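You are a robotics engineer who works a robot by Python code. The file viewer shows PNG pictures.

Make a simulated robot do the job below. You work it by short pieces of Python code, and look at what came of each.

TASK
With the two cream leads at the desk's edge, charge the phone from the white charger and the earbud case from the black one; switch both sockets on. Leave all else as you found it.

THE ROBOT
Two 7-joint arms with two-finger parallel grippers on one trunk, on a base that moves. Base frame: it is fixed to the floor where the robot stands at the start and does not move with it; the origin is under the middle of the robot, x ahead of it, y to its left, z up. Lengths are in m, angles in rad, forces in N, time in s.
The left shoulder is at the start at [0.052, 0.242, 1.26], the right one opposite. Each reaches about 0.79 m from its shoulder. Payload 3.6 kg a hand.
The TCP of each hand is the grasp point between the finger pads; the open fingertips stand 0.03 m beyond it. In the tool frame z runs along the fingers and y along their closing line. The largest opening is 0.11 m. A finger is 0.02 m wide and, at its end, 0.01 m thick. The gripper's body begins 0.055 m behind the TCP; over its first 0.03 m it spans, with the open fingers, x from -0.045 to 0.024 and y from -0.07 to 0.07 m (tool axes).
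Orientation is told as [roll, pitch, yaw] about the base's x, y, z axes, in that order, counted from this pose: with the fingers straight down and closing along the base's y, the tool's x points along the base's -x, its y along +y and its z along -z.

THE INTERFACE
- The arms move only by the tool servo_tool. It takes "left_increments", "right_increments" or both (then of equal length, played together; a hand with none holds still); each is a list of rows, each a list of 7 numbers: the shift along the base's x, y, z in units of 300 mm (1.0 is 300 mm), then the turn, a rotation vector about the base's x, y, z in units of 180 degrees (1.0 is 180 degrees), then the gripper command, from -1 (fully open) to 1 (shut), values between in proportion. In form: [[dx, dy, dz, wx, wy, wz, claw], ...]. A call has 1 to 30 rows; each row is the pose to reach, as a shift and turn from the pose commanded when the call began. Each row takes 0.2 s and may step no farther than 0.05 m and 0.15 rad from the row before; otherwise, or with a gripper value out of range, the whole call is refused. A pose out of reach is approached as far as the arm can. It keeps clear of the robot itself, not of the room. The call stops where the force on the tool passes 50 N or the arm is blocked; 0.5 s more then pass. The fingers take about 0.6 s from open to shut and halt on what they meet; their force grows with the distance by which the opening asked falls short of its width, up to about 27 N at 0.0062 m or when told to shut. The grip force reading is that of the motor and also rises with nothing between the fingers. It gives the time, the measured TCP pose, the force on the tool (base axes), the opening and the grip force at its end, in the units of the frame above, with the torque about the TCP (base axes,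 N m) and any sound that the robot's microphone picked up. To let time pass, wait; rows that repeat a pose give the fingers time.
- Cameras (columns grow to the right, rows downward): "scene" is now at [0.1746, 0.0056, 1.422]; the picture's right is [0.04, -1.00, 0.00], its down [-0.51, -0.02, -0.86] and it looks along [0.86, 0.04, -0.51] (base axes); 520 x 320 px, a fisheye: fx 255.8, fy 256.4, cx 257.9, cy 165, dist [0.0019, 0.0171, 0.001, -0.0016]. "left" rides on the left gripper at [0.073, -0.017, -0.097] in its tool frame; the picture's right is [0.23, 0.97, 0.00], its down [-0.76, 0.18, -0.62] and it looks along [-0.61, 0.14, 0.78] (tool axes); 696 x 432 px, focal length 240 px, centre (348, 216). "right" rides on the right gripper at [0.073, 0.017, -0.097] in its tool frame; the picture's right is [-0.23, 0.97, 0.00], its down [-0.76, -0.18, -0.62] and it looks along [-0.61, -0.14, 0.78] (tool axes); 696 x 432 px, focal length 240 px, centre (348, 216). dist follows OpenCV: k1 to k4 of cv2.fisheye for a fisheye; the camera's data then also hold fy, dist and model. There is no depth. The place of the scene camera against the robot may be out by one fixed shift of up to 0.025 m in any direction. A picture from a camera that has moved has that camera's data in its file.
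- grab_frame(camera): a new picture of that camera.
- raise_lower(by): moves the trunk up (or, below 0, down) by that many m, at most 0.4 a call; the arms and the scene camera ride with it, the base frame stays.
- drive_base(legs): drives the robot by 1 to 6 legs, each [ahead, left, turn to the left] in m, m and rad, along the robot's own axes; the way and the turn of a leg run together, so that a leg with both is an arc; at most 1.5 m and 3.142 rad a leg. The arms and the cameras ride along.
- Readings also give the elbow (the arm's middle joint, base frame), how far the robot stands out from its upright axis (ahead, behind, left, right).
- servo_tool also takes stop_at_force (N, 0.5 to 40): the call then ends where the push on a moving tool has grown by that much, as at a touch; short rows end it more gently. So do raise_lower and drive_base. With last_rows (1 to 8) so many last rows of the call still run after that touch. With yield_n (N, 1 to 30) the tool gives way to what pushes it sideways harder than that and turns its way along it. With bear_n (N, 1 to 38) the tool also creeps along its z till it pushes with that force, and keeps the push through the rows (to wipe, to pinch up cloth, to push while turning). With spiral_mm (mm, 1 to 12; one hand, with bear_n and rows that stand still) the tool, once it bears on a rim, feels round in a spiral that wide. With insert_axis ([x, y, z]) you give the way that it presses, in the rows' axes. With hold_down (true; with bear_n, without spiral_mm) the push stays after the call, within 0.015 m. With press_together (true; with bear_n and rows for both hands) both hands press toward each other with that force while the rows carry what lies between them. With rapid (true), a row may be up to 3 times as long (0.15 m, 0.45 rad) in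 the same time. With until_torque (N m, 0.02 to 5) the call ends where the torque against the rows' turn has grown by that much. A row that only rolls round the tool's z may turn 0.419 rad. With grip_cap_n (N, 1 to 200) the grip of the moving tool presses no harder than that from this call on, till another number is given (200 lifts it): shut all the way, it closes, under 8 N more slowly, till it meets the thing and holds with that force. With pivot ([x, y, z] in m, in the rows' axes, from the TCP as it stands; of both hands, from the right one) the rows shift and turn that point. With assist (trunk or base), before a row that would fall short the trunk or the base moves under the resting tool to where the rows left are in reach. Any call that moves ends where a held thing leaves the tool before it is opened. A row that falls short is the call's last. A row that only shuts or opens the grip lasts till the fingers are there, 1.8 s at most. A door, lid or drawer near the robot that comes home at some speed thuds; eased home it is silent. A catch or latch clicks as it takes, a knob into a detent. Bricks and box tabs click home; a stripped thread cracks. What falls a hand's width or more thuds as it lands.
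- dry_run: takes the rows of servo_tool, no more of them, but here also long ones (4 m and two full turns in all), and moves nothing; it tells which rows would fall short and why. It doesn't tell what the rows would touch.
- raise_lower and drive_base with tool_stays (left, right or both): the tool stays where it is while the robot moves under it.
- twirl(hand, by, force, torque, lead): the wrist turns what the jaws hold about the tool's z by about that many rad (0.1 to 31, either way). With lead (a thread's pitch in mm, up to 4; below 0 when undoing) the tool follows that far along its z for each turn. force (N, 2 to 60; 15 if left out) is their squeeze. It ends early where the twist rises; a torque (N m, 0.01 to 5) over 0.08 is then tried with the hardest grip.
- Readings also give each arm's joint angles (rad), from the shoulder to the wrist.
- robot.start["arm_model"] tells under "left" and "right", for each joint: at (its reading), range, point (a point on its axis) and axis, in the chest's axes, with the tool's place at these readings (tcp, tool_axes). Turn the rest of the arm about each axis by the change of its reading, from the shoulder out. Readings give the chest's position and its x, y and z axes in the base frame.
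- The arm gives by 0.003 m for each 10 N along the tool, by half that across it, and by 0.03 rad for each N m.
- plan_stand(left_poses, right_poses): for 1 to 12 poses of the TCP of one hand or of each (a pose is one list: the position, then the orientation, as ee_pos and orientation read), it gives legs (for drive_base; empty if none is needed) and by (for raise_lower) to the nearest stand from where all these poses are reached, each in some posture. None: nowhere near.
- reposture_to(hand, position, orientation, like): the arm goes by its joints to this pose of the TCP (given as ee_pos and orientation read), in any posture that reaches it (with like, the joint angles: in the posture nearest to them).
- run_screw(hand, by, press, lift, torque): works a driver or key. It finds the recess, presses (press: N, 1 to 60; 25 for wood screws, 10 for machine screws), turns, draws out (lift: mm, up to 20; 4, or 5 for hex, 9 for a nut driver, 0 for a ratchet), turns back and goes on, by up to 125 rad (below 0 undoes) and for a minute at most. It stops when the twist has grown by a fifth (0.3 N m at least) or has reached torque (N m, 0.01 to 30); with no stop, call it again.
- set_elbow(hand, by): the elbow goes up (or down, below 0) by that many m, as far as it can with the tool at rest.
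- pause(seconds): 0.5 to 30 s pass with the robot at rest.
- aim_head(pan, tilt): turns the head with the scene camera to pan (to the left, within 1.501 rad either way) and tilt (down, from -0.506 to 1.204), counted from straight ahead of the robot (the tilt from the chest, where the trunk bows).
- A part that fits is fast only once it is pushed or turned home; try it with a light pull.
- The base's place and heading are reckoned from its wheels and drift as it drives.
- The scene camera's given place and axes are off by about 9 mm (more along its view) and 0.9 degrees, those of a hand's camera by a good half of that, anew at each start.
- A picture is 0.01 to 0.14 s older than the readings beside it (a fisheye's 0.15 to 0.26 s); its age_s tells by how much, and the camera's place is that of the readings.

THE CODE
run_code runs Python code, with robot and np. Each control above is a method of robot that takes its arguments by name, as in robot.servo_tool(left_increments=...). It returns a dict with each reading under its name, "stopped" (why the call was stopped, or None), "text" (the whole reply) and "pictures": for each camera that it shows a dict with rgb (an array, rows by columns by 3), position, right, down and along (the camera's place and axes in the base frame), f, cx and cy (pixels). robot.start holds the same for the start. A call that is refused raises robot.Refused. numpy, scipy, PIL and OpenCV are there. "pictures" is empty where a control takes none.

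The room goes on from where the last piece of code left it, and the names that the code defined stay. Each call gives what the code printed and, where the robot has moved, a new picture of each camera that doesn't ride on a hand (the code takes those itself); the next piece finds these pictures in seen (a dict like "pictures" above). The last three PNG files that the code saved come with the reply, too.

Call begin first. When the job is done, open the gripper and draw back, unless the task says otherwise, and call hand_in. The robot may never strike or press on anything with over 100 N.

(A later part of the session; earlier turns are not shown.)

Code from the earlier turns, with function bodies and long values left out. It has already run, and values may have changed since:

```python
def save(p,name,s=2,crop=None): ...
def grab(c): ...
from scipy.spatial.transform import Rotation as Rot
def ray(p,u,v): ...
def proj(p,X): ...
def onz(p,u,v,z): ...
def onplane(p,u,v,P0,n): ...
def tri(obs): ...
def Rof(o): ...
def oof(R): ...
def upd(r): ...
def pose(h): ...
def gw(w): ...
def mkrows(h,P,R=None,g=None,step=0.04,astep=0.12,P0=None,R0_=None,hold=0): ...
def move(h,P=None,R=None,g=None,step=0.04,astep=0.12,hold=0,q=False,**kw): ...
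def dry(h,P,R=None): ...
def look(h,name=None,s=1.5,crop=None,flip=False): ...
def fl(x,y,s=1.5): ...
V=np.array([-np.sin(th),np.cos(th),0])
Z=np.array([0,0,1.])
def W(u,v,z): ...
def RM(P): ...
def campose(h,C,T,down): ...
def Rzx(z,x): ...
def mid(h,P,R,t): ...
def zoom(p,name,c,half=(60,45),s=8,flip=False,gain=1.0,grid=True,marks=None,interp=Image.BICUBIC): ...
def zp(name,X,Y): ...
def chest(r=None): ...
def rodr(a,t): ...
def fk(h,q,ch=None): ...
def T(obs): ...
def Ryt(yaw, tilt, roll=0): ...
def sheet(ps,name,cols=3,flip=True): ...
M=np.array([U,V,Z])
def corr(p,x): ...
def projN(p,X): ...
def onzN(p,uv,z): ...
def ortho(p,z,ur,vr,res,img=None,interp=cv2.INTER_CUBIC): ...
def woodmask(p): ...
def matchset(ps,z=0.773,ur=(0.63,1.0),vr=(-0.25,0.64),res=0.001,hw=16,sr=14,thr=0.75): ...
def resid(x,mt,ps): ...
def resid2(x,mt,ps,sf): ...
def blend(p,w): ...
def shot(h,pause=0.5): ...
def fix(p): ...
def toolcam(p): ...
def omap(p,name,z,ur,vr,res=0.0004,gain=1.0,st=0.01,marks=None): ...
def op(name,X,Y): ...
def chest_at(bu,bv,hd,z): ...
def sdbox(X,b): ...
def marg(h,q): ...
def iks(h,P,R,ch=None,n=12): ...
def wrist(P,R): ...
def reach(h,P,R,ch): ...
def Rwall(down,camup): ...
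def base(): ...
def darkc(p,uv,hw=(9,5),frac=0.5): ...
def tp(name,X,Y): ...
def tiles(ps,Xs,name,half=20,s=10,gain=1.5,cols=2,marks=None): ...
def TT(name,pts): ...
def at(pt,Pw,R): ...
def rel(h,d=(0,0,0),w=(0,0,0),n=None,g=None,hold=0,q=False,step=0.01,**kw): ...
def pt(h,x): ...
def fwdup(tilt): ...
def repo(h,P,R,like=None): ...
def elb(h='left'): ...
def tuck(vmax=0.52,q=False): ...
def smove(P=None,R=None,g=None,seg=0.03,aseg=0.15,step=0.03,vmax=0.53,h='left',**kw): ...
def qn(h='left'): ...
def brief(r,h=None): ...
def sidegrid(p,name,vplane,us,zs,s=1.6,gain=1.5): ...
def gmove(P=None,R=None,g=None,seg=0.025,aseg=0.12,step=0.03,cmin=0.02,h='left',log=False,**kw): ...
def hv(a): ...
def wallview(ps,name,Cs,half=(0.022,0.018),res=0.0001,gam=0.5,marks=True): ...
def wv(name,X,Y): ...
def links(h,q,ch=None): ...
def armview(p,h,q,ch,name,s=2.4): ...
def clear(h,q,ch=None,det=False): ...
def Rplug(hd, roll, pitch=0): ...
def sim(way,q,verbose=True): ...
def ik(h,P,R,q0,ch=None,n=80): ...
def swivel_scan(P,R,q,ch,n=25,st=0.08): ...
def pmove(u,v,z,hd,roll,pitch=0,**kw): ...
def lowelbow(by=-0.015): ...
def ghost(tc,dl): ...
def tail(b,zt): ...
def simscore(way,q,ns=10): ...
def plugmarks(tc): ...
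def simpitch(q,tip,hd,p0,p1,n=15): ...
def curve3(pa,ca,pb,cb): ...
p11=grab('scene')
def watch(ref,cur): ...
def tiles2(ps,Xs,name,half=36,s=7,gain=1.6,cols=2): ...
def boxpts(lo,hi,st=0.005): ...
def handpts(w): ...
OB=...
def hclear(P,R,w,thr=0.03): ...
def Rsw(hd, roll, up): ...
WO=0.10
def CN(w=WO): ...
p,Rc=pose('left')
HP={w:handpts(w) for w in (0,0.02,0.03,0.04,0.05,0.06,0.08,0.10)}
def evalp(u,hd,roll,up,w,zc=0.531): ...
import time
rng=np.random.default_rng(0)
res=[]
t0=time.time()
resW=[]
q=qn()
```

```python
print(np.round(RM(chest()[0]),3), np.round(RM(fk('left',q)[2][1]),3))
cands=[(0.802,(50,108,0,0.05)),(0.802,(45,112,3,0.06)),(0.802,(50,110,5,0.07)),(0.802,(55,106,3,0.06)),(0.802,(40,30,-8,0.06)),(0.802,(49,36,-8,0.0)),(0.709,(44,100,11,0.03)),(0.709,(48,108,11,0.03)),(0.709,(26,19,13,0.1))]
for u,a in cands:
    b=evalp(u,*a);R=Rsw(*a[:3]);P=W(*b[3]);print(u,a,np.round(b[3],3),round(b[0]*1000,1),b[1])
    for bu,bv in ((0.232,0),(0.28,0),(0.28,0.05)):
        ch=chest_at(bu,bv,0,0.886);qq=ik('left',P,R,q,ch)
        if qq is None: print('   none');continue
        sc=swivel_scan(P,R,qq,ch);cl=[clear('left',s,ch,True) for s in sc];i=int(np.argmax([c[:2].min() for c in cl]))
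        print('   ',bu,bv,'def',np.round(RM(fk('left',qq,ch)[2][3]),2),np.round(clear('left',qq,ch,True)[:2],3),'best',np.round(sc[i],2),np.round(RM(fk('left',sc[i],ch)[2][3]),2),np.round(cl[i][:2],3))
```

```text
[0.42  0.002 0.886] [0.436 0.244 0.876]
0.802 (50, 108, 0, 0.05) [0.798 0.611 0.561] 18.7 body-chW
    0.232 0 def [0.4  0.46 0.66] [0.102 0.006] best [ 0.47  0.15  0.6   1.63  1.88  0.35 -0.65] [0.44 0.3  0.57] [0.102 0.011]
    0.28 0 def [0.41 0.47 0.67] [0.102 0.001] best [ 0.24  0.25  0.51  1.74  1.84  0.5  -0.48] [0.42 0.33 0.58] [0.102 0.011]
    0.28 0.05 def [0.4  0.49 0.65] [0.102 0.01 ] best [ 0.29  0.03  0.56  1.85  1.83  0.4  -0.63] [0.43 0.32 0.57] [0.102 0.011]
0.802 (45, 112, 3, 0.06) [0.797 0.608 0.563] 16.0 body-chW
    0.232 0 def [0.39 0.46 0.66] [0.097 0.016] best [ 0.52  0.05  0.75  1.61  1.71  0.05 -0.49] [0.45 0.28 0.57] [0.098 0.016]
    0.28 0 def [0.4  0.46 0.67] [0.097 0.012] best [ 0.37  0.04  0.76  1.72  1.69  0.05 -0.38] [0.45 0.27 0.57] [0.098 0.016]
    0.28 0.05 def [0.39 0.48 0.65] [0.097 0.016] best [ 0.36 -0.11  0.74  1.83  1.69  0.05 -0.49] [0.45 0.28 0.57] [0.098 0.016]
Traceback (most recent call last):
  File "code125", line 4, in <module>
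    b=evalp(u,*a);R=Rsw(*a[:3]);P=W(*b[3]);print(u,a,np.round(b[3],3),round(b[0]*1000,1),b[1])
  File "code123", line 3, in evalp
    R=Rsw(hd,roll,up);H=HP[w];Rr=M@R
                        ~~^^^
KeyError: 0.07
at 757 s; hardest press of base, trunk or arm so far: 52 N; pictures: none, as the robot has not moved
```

```python
HP[0.07]={k:(v if k=='tip' else v[::3]) for k,v in handpts(0.07).items()}
def evala(u,a):
    b=evalp(u,*a)
    if b[0]<0.008: return b+(None,None)
    R=Rsw(*a[:3]);P=W(*b[3]);qq=ik('left',P,R,q)
    if qq is None: return (-1,'ik')+b[2:]+(None,None)
    c=clear('left',qq,det=True)[:2].min()
    return ((c,'arm')+b[2:] if c<b[0] else b)+(qq,c)
def search(u,lo,hi,T=12):
    t0=time.time();out=[]
    while time.time()-t0<T:
        if len(out)>300 and rng.random()<0.7:
            out.sort(key=lambda x:-x[0][0]);a0=out[rng.integers(10)][1];a=tuple(np.clip(np.array(a0[:3])+rng.normal(size=3)*[2,3,1.5],lo,hi))+(float(rng.choice([a0[3],rng.choice(list(HP))])),)
        else: a=tuple(rng.uniform(lo,hi))+(float(rng.choice(list(HP))),)
        out.append((evala(u,a),a))
    out.sort(key=lambda x:-x[0][0])
    for b,a in out[:4]: print(round(b[0]*1000,1),b[1],np.round(a,2),b[2],np.round(b[3],3),np.round(b[4],2),round(b[5],3))
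    return out
o1=search(0.802,[25,80,-10],[75,135,20]);print();o2=search(0.802,[20,0,-15],[75,60,10]);print();o3=search(0.709,[25,80,-10],[75,135,25])
```

```text
23.6 arm [ 54.91 103.86  12.95   0.1 ] [-0.01  0.06  0.03] [0.798 0.599 0.579] [ 0.36  0.57  0.06  1.54  1.43  1.14 -0.16] 0.024
23.2 fing-chB [ 53.7  106.34  12.64   0.1 ] [-0.01  0.06  0.03] [0.799 0.599 0.578] [ 0.35  0.57  0.06  1.54  1.43  1.12 -0.19] 0.024
23.1 fing-chB [ 54.48 104.77  13.28   0.1 ] [-0.01  0.06  0.03] [0.798 0.599 0.578] [ 0.35  0.57  0.06  1.54  1.41  1.13 -0.16] 0.025
23.0 arm [ 55.65 104.24  12.72   0.1 ] [-0.01  0.06  0.03] [0.799 0.599 0.579] [ 0.36  0.56  0.06  1.54  1.43  1.15 -0.18] 0.023

18.4 upper [43.39 29.88 -6.04  0.1 ] [-0.01 -0.06  0.03] [0.818 0.584 0.513] [ 0.35  0.83 -0.22  1.54  1.91  1.06  1.17] 0.022
18.0 fing-plB [44.5  31.51 -6.76  0.1 ] [-0.01 -0.06  0.03] [0.818 0.585 0.512] [ 0.35  0.82 -0.22  1.55  1.93  1.07  1.1 ] 0.021
18.0 rear-plW [42.75 29.76 -5.54  0.1 ] [-0.01 -0.06  0.03] [0.817 0.584 0.513] [ 0.34  0.83 -0.23  1.54  1.89  1.05  1.19] 0.024
18.0 fing-plB [43.42 30.76 -6.51  0.1 ] [-0.01 -0.06  0.03] [0.817 0.584 0.512] [ 0.34  0.83 -0.22  1.55  1.92  1.06  1.14] 0.022

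22.4 body-plW [45.66 98.96 10.04  0.02] [-0.01  0.02  0.03] [0.695 0.615 0.544] [-0.07  0.7   0.12  1.63  1.35  1.15  0.31] 0.053
22.4 fing-sock [ 46.92 104.95  10.92   0.02] [-0.01  0.02  0.03] [0.698 0.614 0.542] [-0.03  0.66  0.13  1.61  1.32  1.14  0.19] 0.057
22.3 fing-sock [ 45.33 100.61  10.2    0.02] [-0.01  0.02  0.03] [0.696 0.615 0.543] [-0.07  0.7   0.12  1.63  1.34  1.14  0.29] 0.054
22.3 body-apron [ 45.63 101.93  10.33   0.02] [-0.01  0.02  0.03] [0.696 0.614 0.543] [-0.06  0.69  0.12  1.62  1.33  1.14  0.26] 0.055
at 757 s; hardest press of base, trunk or arm so far: 52 N; pictures: none, as the robot has not moved
```

```python
def pathchk(ws,q0=None,n=8,thr=0.02,show=True):
    qq=qn() if q0 is None else q0
    for a,b in zip(ws[:-1],ws[1:]):
        worst={};ca=np.ones(3)
        for t in np.linspace(0,1,n+1)[1:]:
            s=np.array(a)*(1-t)+np.array(b)*t;R=Rsw(*s[3:6]);P=W(*s[:3])
            for d,k,o in hclear(P,R,s[6],thr): worst[(k,o)]=min(d,worst.get((k,o),99))
            q2=ik('left',P,R,qq)
            if q2 is None: print('IK fail',s);return
            qq=q2;ca=np.minimum(ca,clear('left',qq,det=True))
        print(np.round(b,3),'arm',np.round(ca[:2],3),'elb',np.round(RM(fk('left',qq)[2][3]),2),'mg',round(marg('left',qq),2),sorted((d,k,o) for (k,o),d in worst.items()))
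    return qq
ws=[(0.614,0.447,0.453,48,0,8,0.022),(0.585,0.47,0.46,48,0,8,0.022),(0.56,0.55,0.51,46,0,10,0.022),(0.56,0.55,0.51,46,102,10,0.022),(0.57,0.598,0.535,46,102,10,0.022),(0.696,0.598,0.543,46,102,10,0.022),(0.696,0.614,0.543,46,102,10,0.022)]
pathchk(ws)
```

```text
[ 0.585  0.47   0.46  48.     0.     8.     0.022] arm [0.207 0.161] elb [0.28 0.4  0.65] mg 0.87 [(-4, 'fing', 'strand'), (11, 'tip', 'strand'), (13, 'body', 'strand')]
[ 0.56   0.55   0.51  46.     0.    10.     0.022] arm [0.14  0.151] elb [0.27 0.46 0.72] mg 0.77 []
[  0.56    0.55    0.51   46.    102.     10.      0.022] arm [0.146 0.151] elb [0.24 0.4  0.69] mg 0.77 []
[  0.57    0.598   0.535  46.    102.     10.      0.022] arm [0.108 0.127] elb [0.24 0.43 0.71] mg 0.72 []
[  0.696   0.598   0.543  46.    102.     10.      0.022] arm [0.108 0.054] elb [0.32 0.44 0.66] mg 0.84 [(-12, 'cam', 'strand'), (12, 'tip', 'rkW'), (14, 'rear', 'strand'), (15, 'tip', 'sock'), (20, 'tip', 'swpl')]
[  0.696   0.614   0.543  46.    102.     10.      0.022] arm [0.092 0.054] elb [0.32 0.45 0.66] mg 0.88 [(-4, 'tip', 'rkW'), (4, 'tip', 'swpl'), (7, 'cam', 'strand'), (9, 'fing', 'sock'), (11, 'fing', 'rkW'), (11, 'tip', 'sock'), (12, 'tip', 'back'), (16, 'rear', 'strand'), (17, 'fing', 'swpl')]
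at 757 s; hardest press of base, trunk or arm so far: 52 N; pictures: none, as the robot has not moved
```

```python
def wmove(s,**kw):
    g=gw(s[6]) if len(s)>6 else None
    return gmove(W(*s[:3]),Rsw(*s[3:6]),g=g,**kw)
h0=shot('left')
r=wmove(ws[1]);h1=shot('left')
if r: r=wmove(ws[2]);h2=shot('left')
if r: r=wmove((0.56,0.55,0.51,46,50,10,0.022));h3=shot('left')
if r: r=wmove(ws[3]);h4=shot('left')
save(h1,'a.png',1.5);save(h2,'b.png',1.5);save(h4,'c.png',1.5)
```

```text
left uvz [0.5849 0.4696 0.4601] ori [-3.129, 1.426, 0.471] F(uvz) [0.2 0.7 0.3] T [-0.   -0.02  0.02] w 0.0221 ff 0.1 elb [0.28 0.4  0.65]
  t 758.3 stopped None []
  clear(wall,desk,shelf) [0.206 0.166 0.219] [-0.166  0.536 -0.279  1.651  0.97   1.702  1.85 ]
left uvz [0.56   0.5512 0.5103] ori [-3.131, 1.397, 0.435] F(uvz) [0.2 0.9 0.1] T [0.02 0.04 0.01] w 0.0221 ff 0.1 elb [0.27 0.46 0.72]
  t 761.9 stopped None []
  clear(wall,desk,shelf) [0.139 0.15  0.209] [-0.384  0.77  -0.138  1.731  1.084  1.728  1.99 ]
left uvz [0.559  0.5496 0.5103] ori [-1.793, 0.689, 1.859] F(uvz) [-0.5  0.  -1.1] T [ 0.02 -0.02 -0.01] w 0.0221 ff 0.1 elb [0.25 0.43 0.7 ]
  t 767.6 stopped None []
  clear(wall,desk,shelf) [0.156 0.15  0.188] [-0.396  0.654 -0.03   1.737  1.056  1.574  1.18 ]
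left uvz [0.5605 0.5502 0.5092] ori [-1.752, -0.206, 2.034] F(uvz) [-0.4  0.1 -0.4] T [0.   0.   0.02] w 0.0221 ff 0.2 elb [0.24 0.4  0.69]
  t 773.1 stopped None []
  clear(wall,desk,shelf) [0.154 0.151 0.172] [-0.382  0.515  0.098  1.723  0.995  1.382  0.374]
at 774 s; hardest press of base, trunk or arm so far: 52 N; pictures: scene, a.png, b.png, c.png
```

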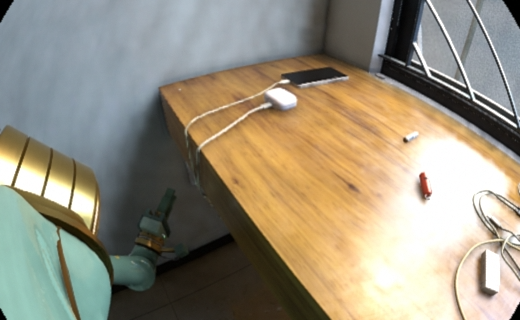

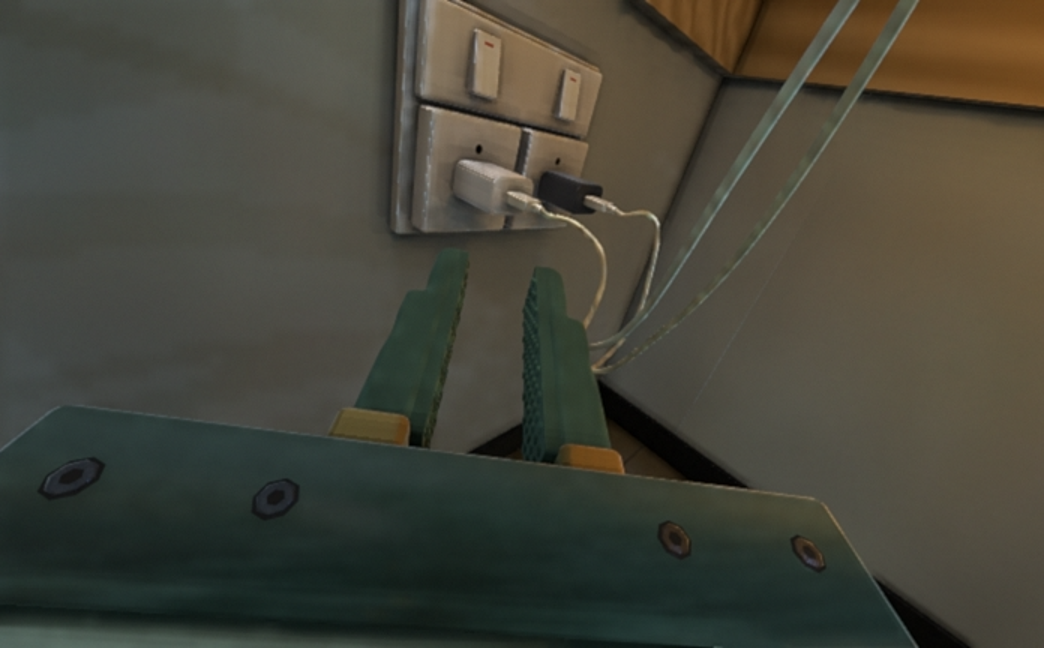

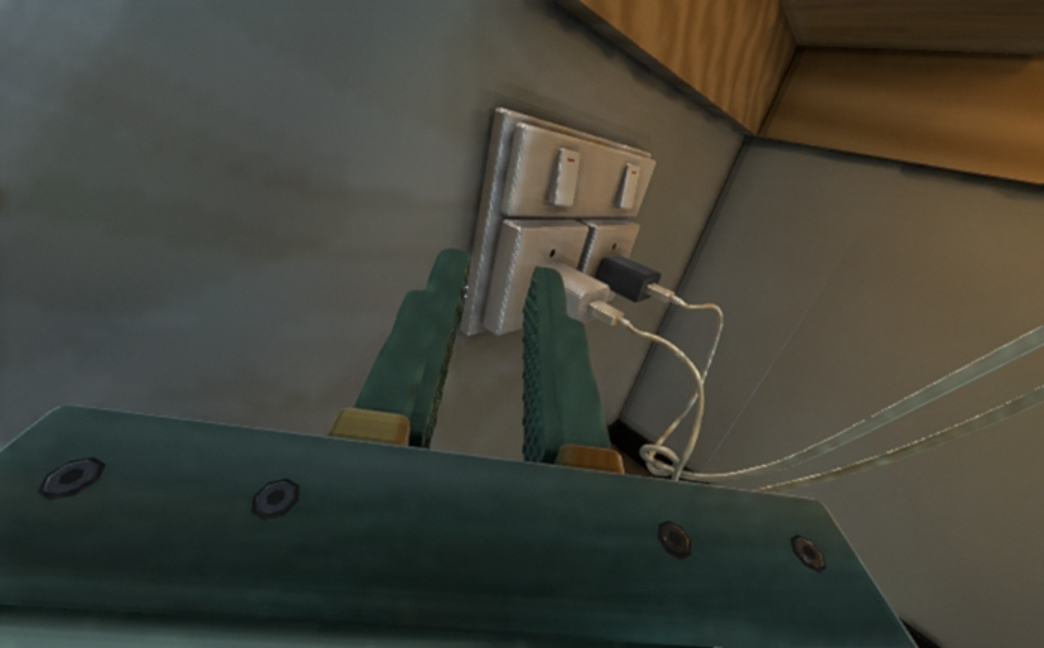

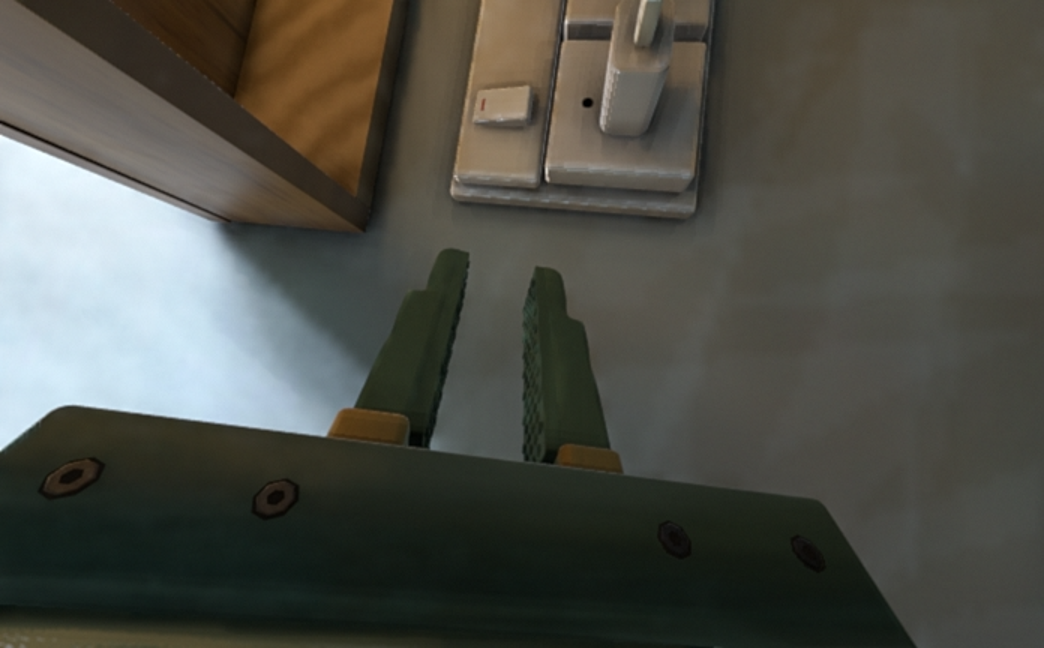

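```python
def curvetri(pa,A,pb,B):
    A=np.array(A,float)/1.5;B=np.array(B,float)/1.5
    Bd=np.vstack([B[i]+(B[i+1]-B[i])*np.linspace(0,1,30)[:,None] for i in range(len(B)-1)])
    for a in A:
        best=None
        for b in Bd:
            X,e=T([(pa,a),(pb,b)]);s=sum(np.linalg.norm(x) for x in e)
            if best is None or s<best[0]:best=(s,X)
        print('   ',np.round(best[1],3),round(best[0],1))
try:
    curvetri(h2,[(1044,333),(960,378),(880,418),(800,458),(740,473),(690,474)],h1,[(848,0),(790,85),(735,172),(680,260),(640,315),(600,342)]);print()
    curvetri(h2,[(1044,393),(960,430),(880,460),(800,482)],h1,[(848+60,0),(850,95),(790,185),(730,265),(670,328),(610,366)])
except Exception as e: print('err',e)
```

```text
err not enough values to unpack (expected 3, got 2)
at 774 s; hardest press of base, trunk or arm so far: 52 N; pictures: none, as the robot has not moved
```

```python
def curvetri(pa,A,pb,B):
    A=np.array(A,float)/1.5;B=np.array(B,float)/1.5;out=[]
    Bd=np.vstack([B[i]+(B[i+1]-B[i])*np.linspace(0,1,30)[:,None] for i in range(len(B)-1)])
    for a in A:
        best=None
        for b in Bd:
            X,e=T([(pa,*a),(pb,*b)]);s=sum(np.linalg.norm(x) for x in e)
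            if best is None or s<best[0]:best=(s,X)
        print('   ',np.round(best[1],3),round(best[0],1));out.append(best[1])
    return np.array(out)
SA=curvetri(h2,[(1044,333),(960,378),(880,418),(800,458),(740,473),(690,474)],h1,[(848,0),(790,85),(735,172),(680,260),(640,315),(600,342)]);print()
SB=curvetri(h2,[(1044,393),(960,430),(880,460),(800,482)],h1,[(848+60,0),(850,95),(790,185),(730,265),(670,328),(610,366)])
for px in [(357,197),(398,0),(372,205),(408,0),(365,231)]: print(px,np.round(RM(onplane(h4,px[0]/1.5,px[1]/1.5,W(0,0,0.632),Z)),3))
for px in [(365,231),(452,197),(693,219),(458,183),(540,188),(546,180),(690,182)]: print(px,np.round(RM(onplane(h4,px[0]/1.5,px[1]/1.5,W(0,0.66,0),V)),3))
print('white lead');LW=curvetri(h2,[(622,320),(660,340),(695,370),(701,410),(690,450)],h1,[(540,211),(575,222),(600,245),(605,275),(590,320)])
print('black lead');LB=curvetri(h2,[(675,299),(700,307),(721,318),(712,355),(695,400)],h1,[(613,210),(640,213),(657,225),(655,260),(640,310),(600,362)])
print(watch(p11,grab('scene')))
```

```text
[0.647 0.441 0.548] 0.3
    [0.652 0.445 0.529] 0.2
    [0.66  0.451 0.503] 0.6
    [0.669 0.459 0.468] 0.2
    [0.679 0.472 0.438] 0.4
    [0.694 0.49  0.411] 7.9

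    [0.654 0.43  0.533] 0.3
    [0.662 0.434 0.511] 0.5
    [0.671 0.44  0.485] 1.0
    [0.683 0.451 0.45 ] 0.7
(357, 197) [0.643 0.653 0.632]
(398, 0) [0.789 0.657 0.632]
(372, 205) [0.645 0.67  0.632]
(408, 0) [0.801 0.668 0.632]
(365, 231) [0.625 0.668 0.632]
(365, 231) [0.623 0.66  0.627]
(452, 197) [0.651 0.66  0.571]
(693, 219) [0.649 0.66  0.422]
(458, 183) [0.661 0.66  0.569]
(540, 188) [0.661 0.66  0.515]
(546, 180) [0.667 0.66  0.512]
(690, 182) [0.672 0.66  0.426]
white lead
    [0.716 0.575 0.466] 0.0
    [0.705 0.543 0.47 ] 0.0
    [0.683 0.514 0.474] 0.0
    [0.702 0.504 0.444] 0.0
    [0.69  0.497 0.426] 1.8
black lead
    [0.804 0.572 0.468] 0.0
    [0.795 0.549 0.474] 0.0
    [0.793 0.531 0.473] 0.0
    [0.828 0.528 0.428] 0.0
    [0.816 0.521 0.386] 0.3
[('phone', 0, 0, 0.99), ('case', 0, 0, 0.98)]
at 774 s; hardest press of base, trunk or arm so far: 52 N; pictures: none, as the robot has not moved
```

```python
ps=grab('scene');p,Rc=pose('left')
mk=[proj(ps,p+Rc@np.array(x)) for x in [(0.073,-0.017,-0.097),(0.11,-0.017,-0.11),(0,0.016,0.03),(0,-0.016,0.03),(0.024,-0.07,-0.055),(-0.045,-0.07,-0.055),(0.024,0.07,-0.055),(0,0,-0.19)]]
zoom(ps,'a.png',proj(ps,p+Rc@np.array([0,0,-0.08])),(60,60),8,False,2.0,marks=mk)
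print(np.round(mk,1))
pr=pose('right');print(np.round(RM(pr[0]),3),np.round(M@pr[1],2))
```

```text
[[182.4 251. ]
 [195.9 260.8]
 [173.5 202.6]
 [172.1 196.9]
 [165.6 220.1]
 [138.4 210.9]
 [173.4 240.7]
 [141.7 279.1]]
[ 0.871 -0.315  0.944] [[-0.7  -0.17  0.7 ]
 [-0.12  0.99  0.12]
 [-0.71 -0.   -0.71]]
at 774 s; hardest press of base, trunk or arm so far: 52 N; pictures: a.png
```

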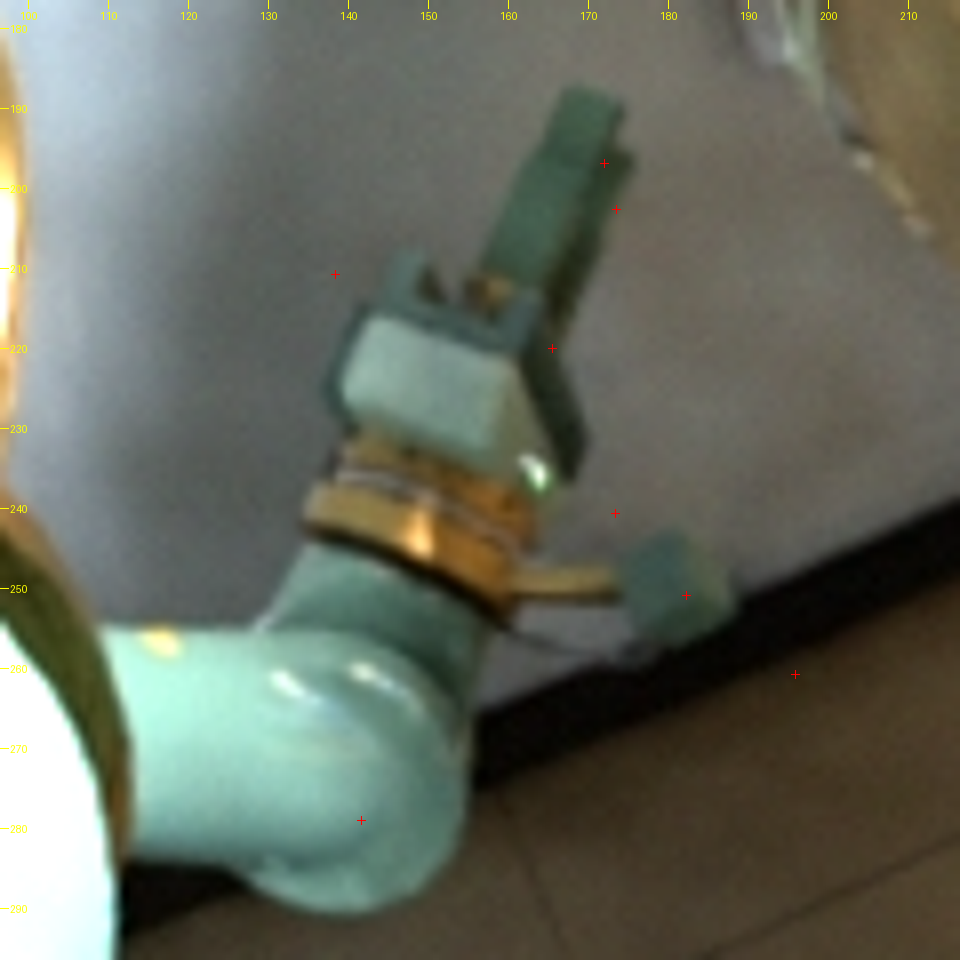

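```python
from scipy.spatial import cKDTree
def handpts(w):
    d={};f=[];t=[]
    for s in (1,-1):
        a,b=sorted((s*w/2,s*(w/2+0.01)));t.append(boxpts((-0.01,a,0.008),(0.01,b,0.03),0.003))
        a,b=sorted((s*w/2,s*(w/2+0.016)));f.append(boxpts((-0.012,a,-0.055),(0.012,b,0.008),0.008))
    d['tip']=np.vstack(t);d['fing']=np.vstack(f)
    d['body']=np.vstack([boxpts((-0.03,-0.07,-0.10),(0.026,0.07,-0.053),0.008),boxpts((-0.045,-0.05,-0.095),(0.0,0.05,-0.055),0.008)])
    an=np.linspace(0,2*np.pi,24);zz=np.arange(-0.225,-0.095,0.008)
    d['rear']=np.array([[r_*np.cos(a),r_*np.sin(a),z] for a in an for z in zz for r_ in [0.038 if z>-0.15 else 0.043]])
    d['cam']=boxpts((0.035,-0.04,-0.128),(0.099,0.006,-0.088),0.008)
    return d
HP={w:handpts(w) for w in (0,0.01,0.02,0.03,0.04,0.05,0.06,0.07,0.08,0.09,0.10,0.108)}
def dens(L): L=np.array(L);return np.vstack([L[i]+(L[i+1]-L[i])*np.linspace(0,1,12)[:,None] for i in range(len(L)-1)])
STR=dens([(0.617,0.425,0.63),(0.638,0.436,0.58)]+list(SA));LDW=dens([(0.707,0.568,0.469),(0.705,0.543,0.47),(0.70,0.52,0.466),(0.70,0.504,0.444),(0.69,0.497,0.42)]);LDB=dens([(0.802,0.568,0.469),(0.80,0.549,0.472),(0.80,0.531,0.468),(0.82,0.528,0.428)])
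KD={'strand':cKDTree(STR),'ldW':cKDTree(LDW),'ldB':cKDTree(LDB)}
OB.pop('strand',None);OB['side']=((0.616,0.648,0.631),(1.2,0.67,0.76));OB['plW']=((0.698,0.56,0.463),(0.716,0.6,0.475));OB['plB']=((0.793,0.56,0.463),(0.811,0.6,0.475));OB['apron']=((0.616,-0.7,0.631),(0.645,0.67,0.76))
def dists(P,Rr,H,parts):
    res={}
    for k in parts:
        X=P+H[k]@Rr.T
        for o,bx in OB.items(): res[k,o]=sdbox(X,bx).min()
        for o,kd in KD.items(): res[k,o]=kd.query(X)[0].min()-0.002
    # strand through the rear cylinder: signed
    Y=(STR-P)@Rr;m=(Y[:,2]<-0.095)&(Y[:,2]>-0.225)
    if m.any(): res['rear','strand']=min(res.get(('rear','strand'),1),np.hypot(Y[m,0],Y[m,1]).min()-0.045)
    return res
def hclear(P,R,w,thr=0.03):
    r_=dists(RM(P),M@R,handpts(w),('tip','fing','body','rear','cam'))
    return sorted((round(float(d)*1000),k,o) for (k,o),d in r_.items() if d<thr)
def evalp(u,hd,roll,up,w,zc=0.531,soft=0.02):
    R=Rsw(hd,roll,up);H=HP[w];Rr=M@R
    cs=np.array([[x,s*y,0.03] for x in (-0.01,0.01) for s in (1,-1) for y in (w/2,w/2+0.01)])
    c=cs[np.argmax((cs@Rr.T)[:,1])];P=np.array([u,0.6475,zc])-Rr@c
    X=P+H['tip']@Rr.T;res={}
    on=(np.abs(X[:,0]-u)<0.014)&(X[:,2]>0.541)&(X[:,2]<0.566)
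    res['upper']=(0.6455+(0.5435-X[on,2])*0.105-X[on,1]).min()*8 if on.any() else 0.05
    res['tipsock']=sdbox(X,OB['sock']).min()*2.5;res['tiprk']=sdbox(X,OB['rkW' if u>0.75 else 'rkB']).min()*1.5
    for o in ('chW','chB','plW','plB','side'): res['tip'+o]=sdbox(X,OB[o]).min()
    for (k,o),d in dists(P,Rr,H,('fing','body','rear','cam')).items():
        if k=='fing' and o in('swpl','sock','back','rkW','rkB'): d*=2.5
        if o=='strand': d+=soft
        if o in('ldW','ldB'): d+=0.006
        res[k+'-'+o]=d
    m=min(res,key=res.get);return res[m],m,c,P
q=qn()
def evala(u,a):
    b=evalp(u,*a)
    if b[0]<0.008: return b+(np.zeros(7),0)
    R=Rsw(*a[:3]);P=W(*b[3]);qq=ik('left',P,R,q)
    if qq is None: return (-1,'ik')+b[2:]+(np.zeros(7),0)
    c=clear('left',qq,det=True)[:2].min()+0.005
    return ((c,'arm')+b[2:] if c<b[0] else b)+(qq,c)
o1=search(0.802,[20,80,-10],[75,140,20],14);print();o2=search(0.802,[15,0,-15],[75,70,10],14);print();o3=search(0.709,[20,80,-10],[75,140,25],10);print();o4=search(0.709,[15,0,-10],[75,70,25],10)
```

```text
26.0 fing-chB [64.51 90.64 14.66  0.11] [-0.01   0.064  0.03 ] [0.792 0.602 0.585] [ 0.44  0.47  0.1   1.5   1.34  1.25 -0.06] 0.026
25.9 fing-chB [69.27 90.94 14.8   0.11] [-0.01   0.064  0.03 ] [0.796 0.601 0.585] [ 0.5   0.42  0.12  1.46  1.28  1.3  -0.13] 0.026
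25.9 arm [65.41 89.36 14.72  0.11] [-0.01   0.064  0.03 ] [0.792 0.602 0.585] [ 0.44  0.46  0.11  1.5   1.33  1.26 -0.05] 0.026
25.9 fing-chB [64.59 92.79 14.51  0.11] [-0.01   0.064  0.03 ] [0.795 0.601 0.585] [ 0.45  0.46  0.11  1.5   1.33  1.24 -0.1 ] 0.026

17.4 body-plW [ 29.85  28.21 -10.59   0.1 ] [-0.01 -0.06  0.03] [0.802 0.581 0.517] [ 0.13  0.91 -0.06  1.63  1.97  0.73  1.36] 0.021
17.2 body-plW [ 29.25  28.09 -10.76   0.11] [-0.01  -0.064  0.03 ] [0.803 0.578 0.516] [ 0.13  0.91 -0.07  1.63  1.97  0.72  1.37] 0.022
17.0 fing-rkB [ 29.22  27.6  -10.92   0.11] [-0.01  -0.064  0.03 ] [0.803 0.578 0.516] [ 0.13  0.91 -0.07  1.64  1.98  0.72  1.37] 0.022
16.9 fing-rkB [ 28.78  27.41 -10.75   0.11] [-0.01  -0.064  0.03 ] [0.802 0.578 0.516] [ 0.13  0.92 -0.07  1.63  1.96  0.72  1.39] 0.022

22.9 upper [ 34.95 115.82   2.43   0.  ] [-0.01  0.01  0.03] [0.692 0.619 0.534] [-0.22  0.83  0.14  1.65  1.4   0.98  0.23] 0.055
22.8 upper [ 35.45 115.82   2.47   0.  ] [-0.01  0.01  0.03] [0.692 0.619 0.534] [-0.22  0.83  0.14  1.65  1.41  0.98  0.22] 0.055
22.6 tipsock [ 36.75 115.86   3.01   0.  ] [-0.01  0.01  0.03] [0.693 0.619 0.534] [-0.19  0.81  0.14  1.65  1.41  0.99  0.19] 0.056
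22.6 tipsock [ 32.45 117.22   2.16   0.  ] [-0.01  0.01  0.03] [0.691 0.62  0.534] [-0.25  0.87  0.13  1.63  1.37  0.98  0.28] 0.057

19.6 body-wall [28.28 20.74 10.56  0.04] [-0.01 -0.03  0.03] [0.698 0.606 0.524] [-0.08  0.98 -0.2   1.47  1.18  1.34  2.02] 0.072
19.4 body-wall [28.19 20.39 11.08  0.04] [-0.01 -0.03  0.03] [0.698 0.606 0.524] [-0.07  0.98 -0.2   1.47  1.16  1.35  2.03] 0.072
19.3 body-wall [28.11 19.92 10.74  0.04] [-0.01 -0.03  0.03] [0.698 0.606 0.525] [-0.08  0.99 -0.2   1.47  1.17  1.34  2.04] 0.072
19.3 body-wall [27.98 22.91  9.61  0.04] [-0.01 -0.03  0.03] [0.698 0.606 0.524] [-0.1   0.99 -0.19  1.48  1.19  1.32  1.99] 0.072
at 774 s; hardest press of base, trunk or arm so far: 52 N; pictures: none, as the robot has not moved
```

```python
A0=(0.56,0.55,0.51,46,102,10,0.022);A1=(0.56,0.56,0.51,35,21,10.5,0.04);A2=(0.59,0.59,0.524,28,21,10.5,0.04);CW=(0.698,0.592,0.524,28,21,10.5,0.04);PW=(0.698,0.606,0.524,28,21,10.5,0.04)
qq=pathchk([A0,A1,A2,CW,PW],thr=0.025)
print()
EB=(0.802,0.57,0.517,29.5,28,-10,0.10);PB=(0.802,0.581,0.517,29.5,28,-10,0.10)
def segmin(a,b,n=6):
    m=1
    for t in np.linspace(0,1,n):
        s=np.array(a)*(1-t)+np.array(b)*t;w=min(HP,key=lambda x:abs(x-s[6]));r_=dists(s[:3],M@Rsw(*s[3:6]),HP[w],('tip','fing','body','rear','cam'))
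        m=min(m,min(d+(0.015 if o=='strand' else 0.006 if o[:2]=='ld' else 0.012 if (k in('tip','fing') and o in('swpl','sock','rkW','rkB')) else 0) for (k,o),d in r_.items()))
    return m
D1=np.array((0.73,0.585,0.527,28,23,3,0.04));D2=np.array((0.77,0.58,0.527,29,26,-7,0.06))
def cost(D1,D2): return min(segmin(CW,D1,4),segmin(D1,D2,5),segmin(D2,EB,5))
best=cost(D1,D2);t0=time.time();sg=np.array([0.005,0.004,0.003,2,2,2,0.01])
while time.time()-t0<35:
    E1=D1+rng.normal(size=7)*sg*rng.random();E2=D2+rng.normal(size=7)*sg*rng.random();E1[6]=np.clip(E1[6],0,0.1);E2[6]=np.clip(E2[6],0,0.1)
    c=cost(E1,E2)
    if c>best: best,D1,D2=c,E1,E2
print(best,np.round(D1,3),np.round(D2,3))
pathchk([CW,D1,D2,EB,PB],q0=qq,thr=0.022)
```

```text
[ 0.56  0.56  0.51 35.   21.   10.5   0.04] arm [0.12  0.153] elb [0.28 0.47 0.73] mg 0.73 []
[ 0.59   0.59   0.524 28.    21.    10.5    0.04 ] arm [0.082 0.139] elb [0.31 0.5  0.75] mg 0.73 []
[ 0.698  0.592  0.524 28.    21.    10.5    0.04 ] arm [0.08  0.078] elb [0.36 0.5  0.72] mg 1.0 [(9, 'tip', 'rkW'), (12, 'body', 'ldW'), (16, 'fing', 'sock'), (16, 'tip', 'sock'), (17, 'tip', 'swpl'), (18, 'fing', 'rkW'), (21, 'fing', 'plW'), (22, 'cam', 'apron'), (22, 'fing', 'swpl')]
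[ 0.698  0.606  0.524 28.    21.    10.5    0.04 ] arm [0.066 0.078] elb [0.36 0.51 0.72] mg 0.99 [(-5, 'tip', 'rkW'), (3, 'tip', 'swpl'), (8, 'fing', 'swpl'), (9, 'fing', 'rkW'), (9, 'fing', 'sock'), (10, 'tip', 'sock'), (11, 'tip', 'back'), (12, 'body', 'ldW'), (16, 'fing', 'back'), (19, 'body', 'wall'), (20, 'tip', 'wall'), (21, 'fing', 'chW'), (21, 'fing', 'plW'), (22, 'body', 'plW'), (22, 'cam', 'apron'), (23, 'tip', 'chW'), (25, 'fing', 'wall')]

0.006428149439937463 [ 0.728  0.59   0.511 35.704 25.277  2.035  0.017] [  0.771   0.566   0.518  26.954  24.351 -14.544   0.086]
[ 0.728  0.59   0.511 35.704 25.277  2.035  0.017] arm [0.083 0.065] elb [0.37 0.5  0.71] mg 0.92 [(-1, 'body', 'ldW'), (10, 'body', 'plW'), (11, 'tip', 'rkW'), (14, 'fing', 'plW'), (14, 'tip', 'sock'), (16, 'cam', 'apron'), (16, 'fing', 'chW'), (17, 'fing', 'ldW'), (17, 'fing', 'rkW'), (17, 'fing', 'sock'), (19, 'tip', 'chW'), (19, 'tip', 'swpl'), (21, 'body', 'strand')]
[  0.771   0.566   0.518  26.954  24.351 -14.544   0.086] arm [0.059 0.007] elb [0.4  0.53 0.76] mg 0.75 [(-1, 'body', 'ldW'), (2, 'cam', 'apron'), (7, 'body', 'plW'), (10, 'rear', 'strand'), (10, 'tip', 'ldB'), (11, 'tip', 'plB'), (16, 'tip', 'sock'), (17, 'fing', 'ldB'), (17, 'fing', 'ldW'), (17, 'fing', 'plW'), (18, 'body', 'chW'), (18, 'tip', 'chB'), (20, 'body', 'strand'), (21, 'tip', 'rkB'), (22, 'rear', 'apron')]
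[  0.802   0.57    0.517  29.5    28.    -10.      0.1  ] arm [0.061 0.009] elb [0.41 0.51 0.72] mg 0.86 [(-9, 'rear', 'strand'), (7, 'tip', 'rkB'), (13, 'fing', 'ldB'), (13, 'tip', 'ldB'), (14, 'tip', 'sock'), (15, 'body', 'ldW'), (15, 'fing', 'rkB'), (15, 'tip', 'swpl'), (16, 'body', 'plW'), (18, 'tip', 'plB'), (20, 'fing', 'swpl'), (21, 'fing', 'sock')]
[  0.802   0.581   0.517  29.5    28.    -10.      0.1  ] arm [0.075 0.01 ] elb [0.41 0.52 0.72] mg 0.89 [(-7, 'rear', 'strand'), (-4, 'tip', 'rkB'), (4, 'tip', 'swpl'), (7, 'fing', 'rkB'), (9, 'fing', 'swpl'), (10, 'tip', 'sock'), (12, 'tip', 'back'), (13, 'fing', 'ldB'), (16, 'body', 'ldW'), (16, 'body', 'plW'), (16, 'fing', 'sock'), (17, 'body', 'chW'), (17, 'fing', 'back'), (18, 'fing', 'plB'), (20, 'tip', 'plB'), (21, 'body', 'rkW'), (21, 'tip', 'wall')]
at 774 s; hardest press of base, trunk or arm so far: 52 N; pictures: none, as the robot has not moved
```

```python
g0=np.array([0.40,0.33,0.36]);gs=0.0025;gn=np.array([210,140,150])
GX=g0+np.stack(np.meshgrid(*[np.arange(n) for n in gn],indexing='ij'),-1).reshape(-1,3)*gs
dB=np.full(len(GX),1.0);dF=np.full(len(GX),1.0)
for o,bx in OB.items():
    d=sdbox(GX,bx);dB=np.minimum(dB,d);dF=np.minimum(dF,d+(0.012 if o in('swpl','sock','back','rkW','rkB') else 0))
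for o,kd in KD.items():
    d=kd.query(GX,workers=-1)[0]-0.002+(0.016 if o=='strand' else 0.006)
    if o=='strand': dS=d.copy()
    else: dB=np.minimum(dB,d);dF=np.minimum(dF,d)
dB=dB.reshape(gn).astype('f4');dF=np.minimum(dF,dS).reshape(gn).astype('f4');dS=dS.reshape(gn).astype('f4');del GX
def lk(Gd,X):
    I=np.clip(np.rint((X-g0)/gs).astype(int),0,gn-1);return Gd[I[:,0],I[:,1],I[:,2]].min()
H0=handpts(0);FP=np.vstack([H0['tip'][::2],H0['fing']]);FS=np.sign(FP[:,1]+1e-9);BP=np.vstack([H0['body'],H0['cam']]);RP=H0['rear']
def Rroom(hd,roll,up):
    a,b,c=np.radians([hd,up,roll]);zf=np.array([np.cos(a)*np.cos(b),np.sin(a)*np.cos(b),np.sin(b)]);x0=np.array([-np.cos(a)*np.sin(b),-np.sin(a)*np.sin(b),np.cos(b)]);y0=np.array([np.sin(a),-np.cos(a),0])
    return np.stack([x0*np.cos(c)+y0*np.sin(c),y0*np.cos(c)-x0*np.sin(c),zf],1)
print(np.abs(Rroom(30,40,10)-M@Rsw(30,40,10)).max())
ELB=np.array([0.39,0.46,0.66])
def pc(s,det=False):
    Rr=Rroom(*s[3:6]);P=s[:3];F=FP.copy();F[:,1]+=FS*s[6]/2;B=P+BP@Rr.T;wr=P-0.19*Rr[:,2]
    fa=wr+np.linspace(0,0.5,8)[:,None]*(ELB-wr)
    Y=(STR-P)@Rr;Y[:,2]-=np.clip(Y[:,2],-0.19,-0.095)
    o=(lk(dF,P+F@Rr.T),lk(dB,B),lk(dS,B),lk(dB,P+RP@Rr.T),sdbox(fa,OB['apron']).min()-0.046,np.linalg.norm(Y,axis=1).min()-0.045+0.035)
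    return np.round(o,3) if det else min(o)
def pcost(Wp,n=5):
    c=np.array([pc(a+(b-a)*t) for a,b in zip(Wp[:-1],Wp[1:]) for t in np.linspace(0,1,n+1)[1:]])
    return -0.002*np.log(np.exp(-c/0.002).sum()),c.min()
def optpath(Wp,T=25):
    Wp=np.array(Wp,float);b=pcost(Wp);t0=time.time();sg=np.array([0.006,0.005,0.004,3,5,2.5,0.015])
    while time.time()-t0<T:
        X=Wp.copy();i=rng.integers(1,len(Wp)-1);d=rng.normal(size=7)*sg*rng.random()*(rng.random(7)<0.6);X[i]+=d
        if rng.random()<0.5 and i+1<len(Wp)-1: X[i+1]+=d
        X[:,6]=np.clip(X[:,6],0,0.105);c=pcost(X)
        if c[0]>b[0]: b,Wp=c,X
    print(b);print(np.round(Wp,3));return Wp
np.set_printoptions(suppress=True,linewidth=160)
PT=optpath([CW,(0.72,0.588,0.524,28,18,6,0.04),(0.745,0.585,0.53,28,15,2,0.04),(0.775,0.58,0.53,29,22,-5,0.05),EB],20)
b=evalp(0.802,42,115,5,0.08);print(b);ES=tuple(b[3]-[0,0.011,0])+(42,115,5,0.08)
b=evalp(0.709,35,116,2.5,0.0);print(b);CS=tuple(b[3]-[0,0.013,0])+(35,116,2.5,0.0)
PS=optpath([CS,(0.72,0.605,0.54,35,116,2,0.0),(0.745,0.6,0.555,36,116,2,0.02),(0.775,0.595,0.565,40,116,3,0.05),ES],20)
```

```text
1.1102230246251565e-16
(np.float64(0.010594458831593455), np.float64(0.01208304613828659))
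[[  0.698   0.592   0.524  28.     21.     10.5     0.04 ]
 [  0.658   0.555   0.511  19.582 -14.202   2.994   0.   ]
 [  0.768   0.551   0.533  34.146   9.282   8.191   0.   ]
 [  0.825   0.565   0.533  22.14   48.636   0.412   0.04 ]
 [  0.802   0.57    0.517  29.5    28.    -10.      0.1  ]]
(np.float64(-0.005087668998659981), 'rear-strand', array([-0.01,  0.05,  0.03]), array([0.7973, 0.6027, 0.5693]))
(np.float64(0.022857292286652554), 'tipsock', array([-0.01,  0.01,  0.03]), array([0.692 , 0.6192, 0.5343]))
(np.float64(0.011161519997127839), np.float64(0.011663676666219543))
[[  0.692   0.606   0.534  35.    116.      2.5     0.   ]
 [  0.722   0.61    0.533  42.158 127.243  -2.375   0.   ]
 [  0.735   0.583   0.557  46.051 140.111   0.256   0.001]
 [  0.751   0.563   0.583  26.755 156.816  11.571   0.001]
 [  0.797   0.592   0.569  42.    115.      5.      0.08 ]]
at 774 s; hardest press of base, trunk or arm so far: 52 N; pictures: none, as the robot has not moved
```

```python
r=wmove((0.55,0.54,0.53,46,140,10,0.022));s1=grab('scene');P1=pose('left')
r=wmove((0.55,0.54,0.53,46,175,10,0.022));s2=grab('scene');P2=pose('left')
for nm,ps,(p,Rc) in (('a.png',s1,P1),('b.png',s2,P2)):
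    mk=[proj(ps,p+Rc@np.array(x)) for x in [(-0.01,0.016,0.03),(-0.01,-0.016,0.03),(-0.024,-0.07,-0.055),(-0.024,0.07,-0.055),(-0.045,0,-0.055),(-0.045,0,-0.095),(0,0,-0.19)]]
    zoom(ps,nm,proj(ps,p+Rc@np.array([0,0,-0.07])),(55,55),9,False,1.8,marks=mk)
```

```text
left uvz [0.5506 0.5402 0.5315] ori [-1.844, -0.853, 2.211] F(uvz) [-0.1  0.4  0. ] T [-0.   -0.02  0.01] w 0.0221 ff 0.0 elb [0.21 0.37 0.69]
  t 777.0 stopped None []
  clear(wall,desk,shelf) [0.166 0.146 0.151] [-0.442  0.38   0.218  1.84   0.96   1.234 -0.262]
left uvz [0.5496 0.5401 0.5323] ori [-2.671, -1.378, 3.094] F(uvz) [0.2 0.6 0.4] T [ 0.02 -0.    0.04] w 0.0221 ff 0.1 elb [0.2  0.33 0.68]
  t 780.9 stopped None []
  clear(wall,desk,shelf) [0.167 0.144 0.158] [-0.414  0.257  0.316  1.852  0.894  1.068 -0.77 ]
at 781 s; hardest press of base, trunk or arm so far: 52 N; pictures: scene, a.png, b.png
```

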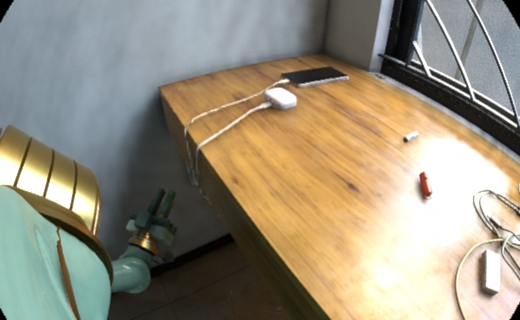

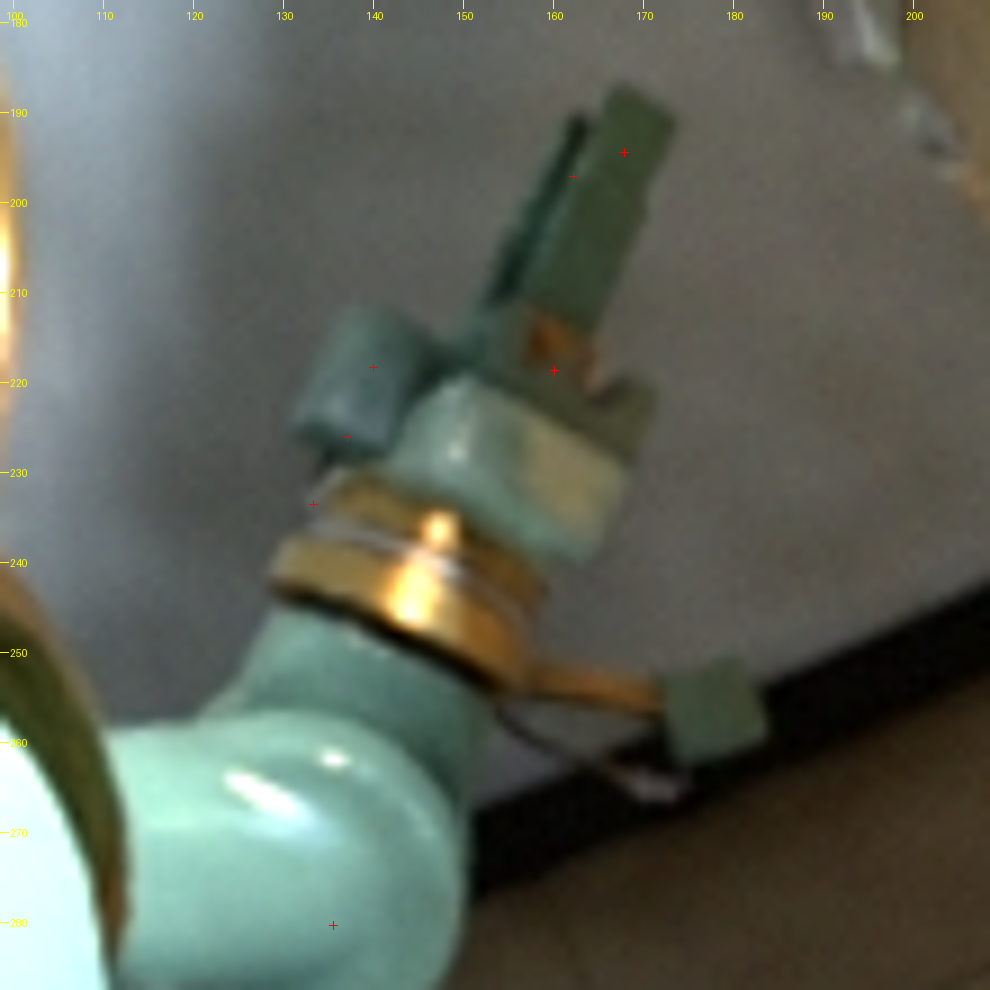

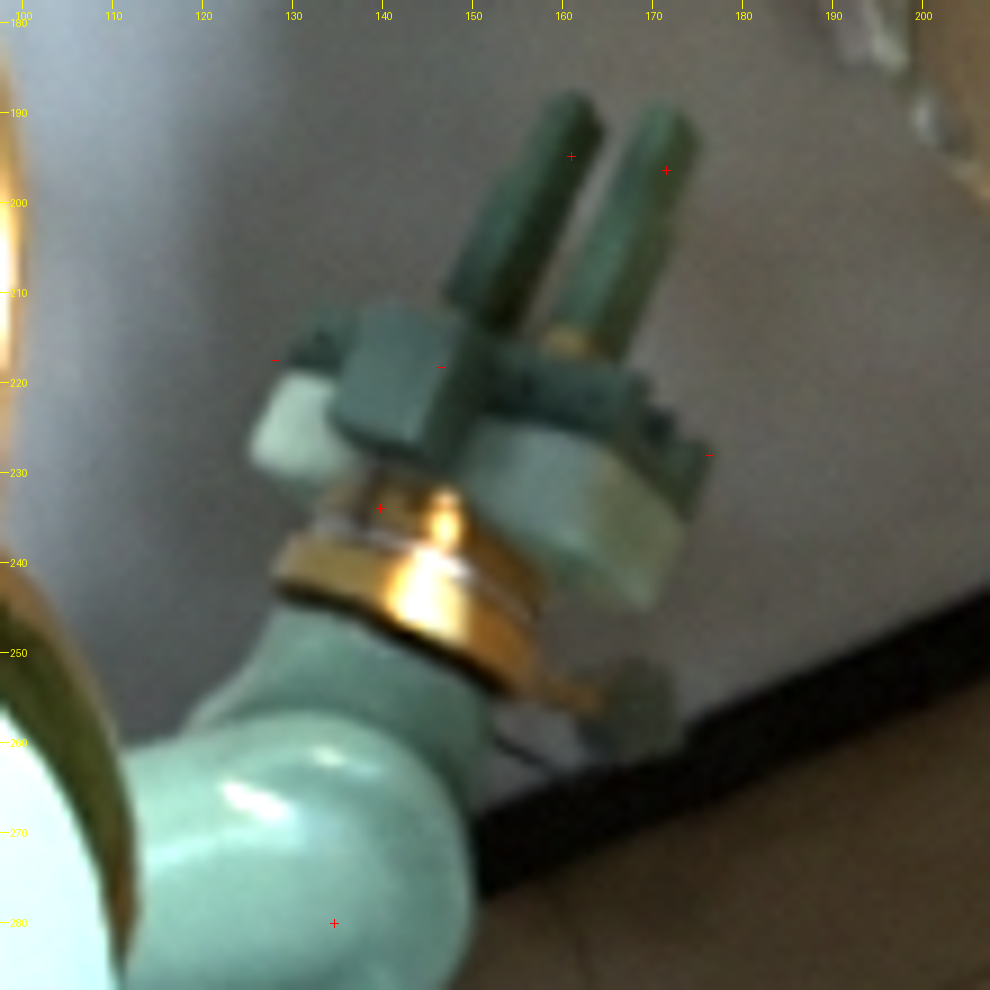

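```python
_hp=handpts
def handpts(w):
    d=_hp(w)
    d['body']=np.vstack([boxpts((-0.025,-0.07,-0.10),(0.025,0.07,-0.053),0.007),boxpts((-0.046,-0.015,-0.092),(-0.02,0.015,-0.053),0.006)])
    d['cam']=np.vstack([boxpts((0.035,-0.035,-0.122),(0.095,0.002,-0.088),0.007),boxpts((0.035,-0.025,-0.145),(0.082,-0.008,-0.12),0.007)])
    return d
HP={w:handpts(w) for w in HP};H0=HP[0];BP=np.vstack([H0['body'],H0['cam']])
q=np.array([-0.08,0.98,-0.2,1.47,1.18,1.34,2.02])
o2=search(0.802,[15,0,-10],[60,70,10],14);print();o4=search(0.709,[15,0,-10],[75,70,25],10)
def pcost(Wp):
    c=[]
    for a,b in zip(Wp[:-1],Wp[1:]):
        d=b-a;n=int(np.ceil((np.linalg.norm(d[:3])+0.12*np.radians(np.abs(d[3:6]).sum())+abs(d[6])/2)/0.007))
        c+=[pc(a+d*t) for t in np.linspace(0,1,n+1)[1:]]
    c=np.array(c);return -0.0015*np.log(np.exp(-c/0.0015).sum())-len(c)*0.00003,c.min()
```

```text
15.1 upper [30.16 26.46 -8.55  0.08] [-0.01 -0.05  0.03] [0.799 0.589 0.522] [ 0.15  1.06 -0.22  1.62  1.9   0.9   1.53] 0.017
15.0 upper [32.67 27.12 -8.03  0.08] [-0.01 -0.05  0.03] [0.802 0.589 0.521] [ 0.18  1.02 -0.22  1.62  1.92  0.92  1.45] 0.019
14.9 body-plW [31.66 27.63 -8.39  0.08] [-0.01 -0.05  0.03] [0.801 0.589 0.521] [ 0.17  1.03 -0.22  1.62  1.92  0.91  1.47] 0.018
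14.9 fing-plB [31.83 28.09 -8.97  0.08] [-0.01 -0.05  0.03] [0.801 0.589 0.521] [ 0.17  1.04 -0.22  1.62  1.94  0.91  1.45] 0.017

20.4 fing-swpl [28.06 21.35  9.32  0.04] [-0.01 -0.03  0.03] [0.698 0.606 0.525] [-0.11  1.01 -0.19  1.5   1.21  1.32  2.  ] 0.072
20.3 fing-swpl [28.02 20.98  9.85  0.04] [-0.01 -0.03  0.03] [0.698 0.606 0.524] [-0.1   1.   -0.19  1.49  1.2   1.33  2.01] 0.072
20.3 body-ldW [30.15 21.46 10.31  0.03] [-0.01  -0.025  0.03 ] [0.697 0.609 0.526] [-0.1   0.98 -0.18  1.5   1.22  1.33  1.97] 0.072
20.1 fing-swpl [27.85 20.8  10.41  0.04] [-0.01 -0.03  0.03] [0.698 0.606 0.524] [-0.09  1.   -0.2   1.48  1.18  1.34  2.02] 0.071
at 781 s; hardest press of base, trunk or arm so far: 52 N; pictures: none, as the robot has not moved
```

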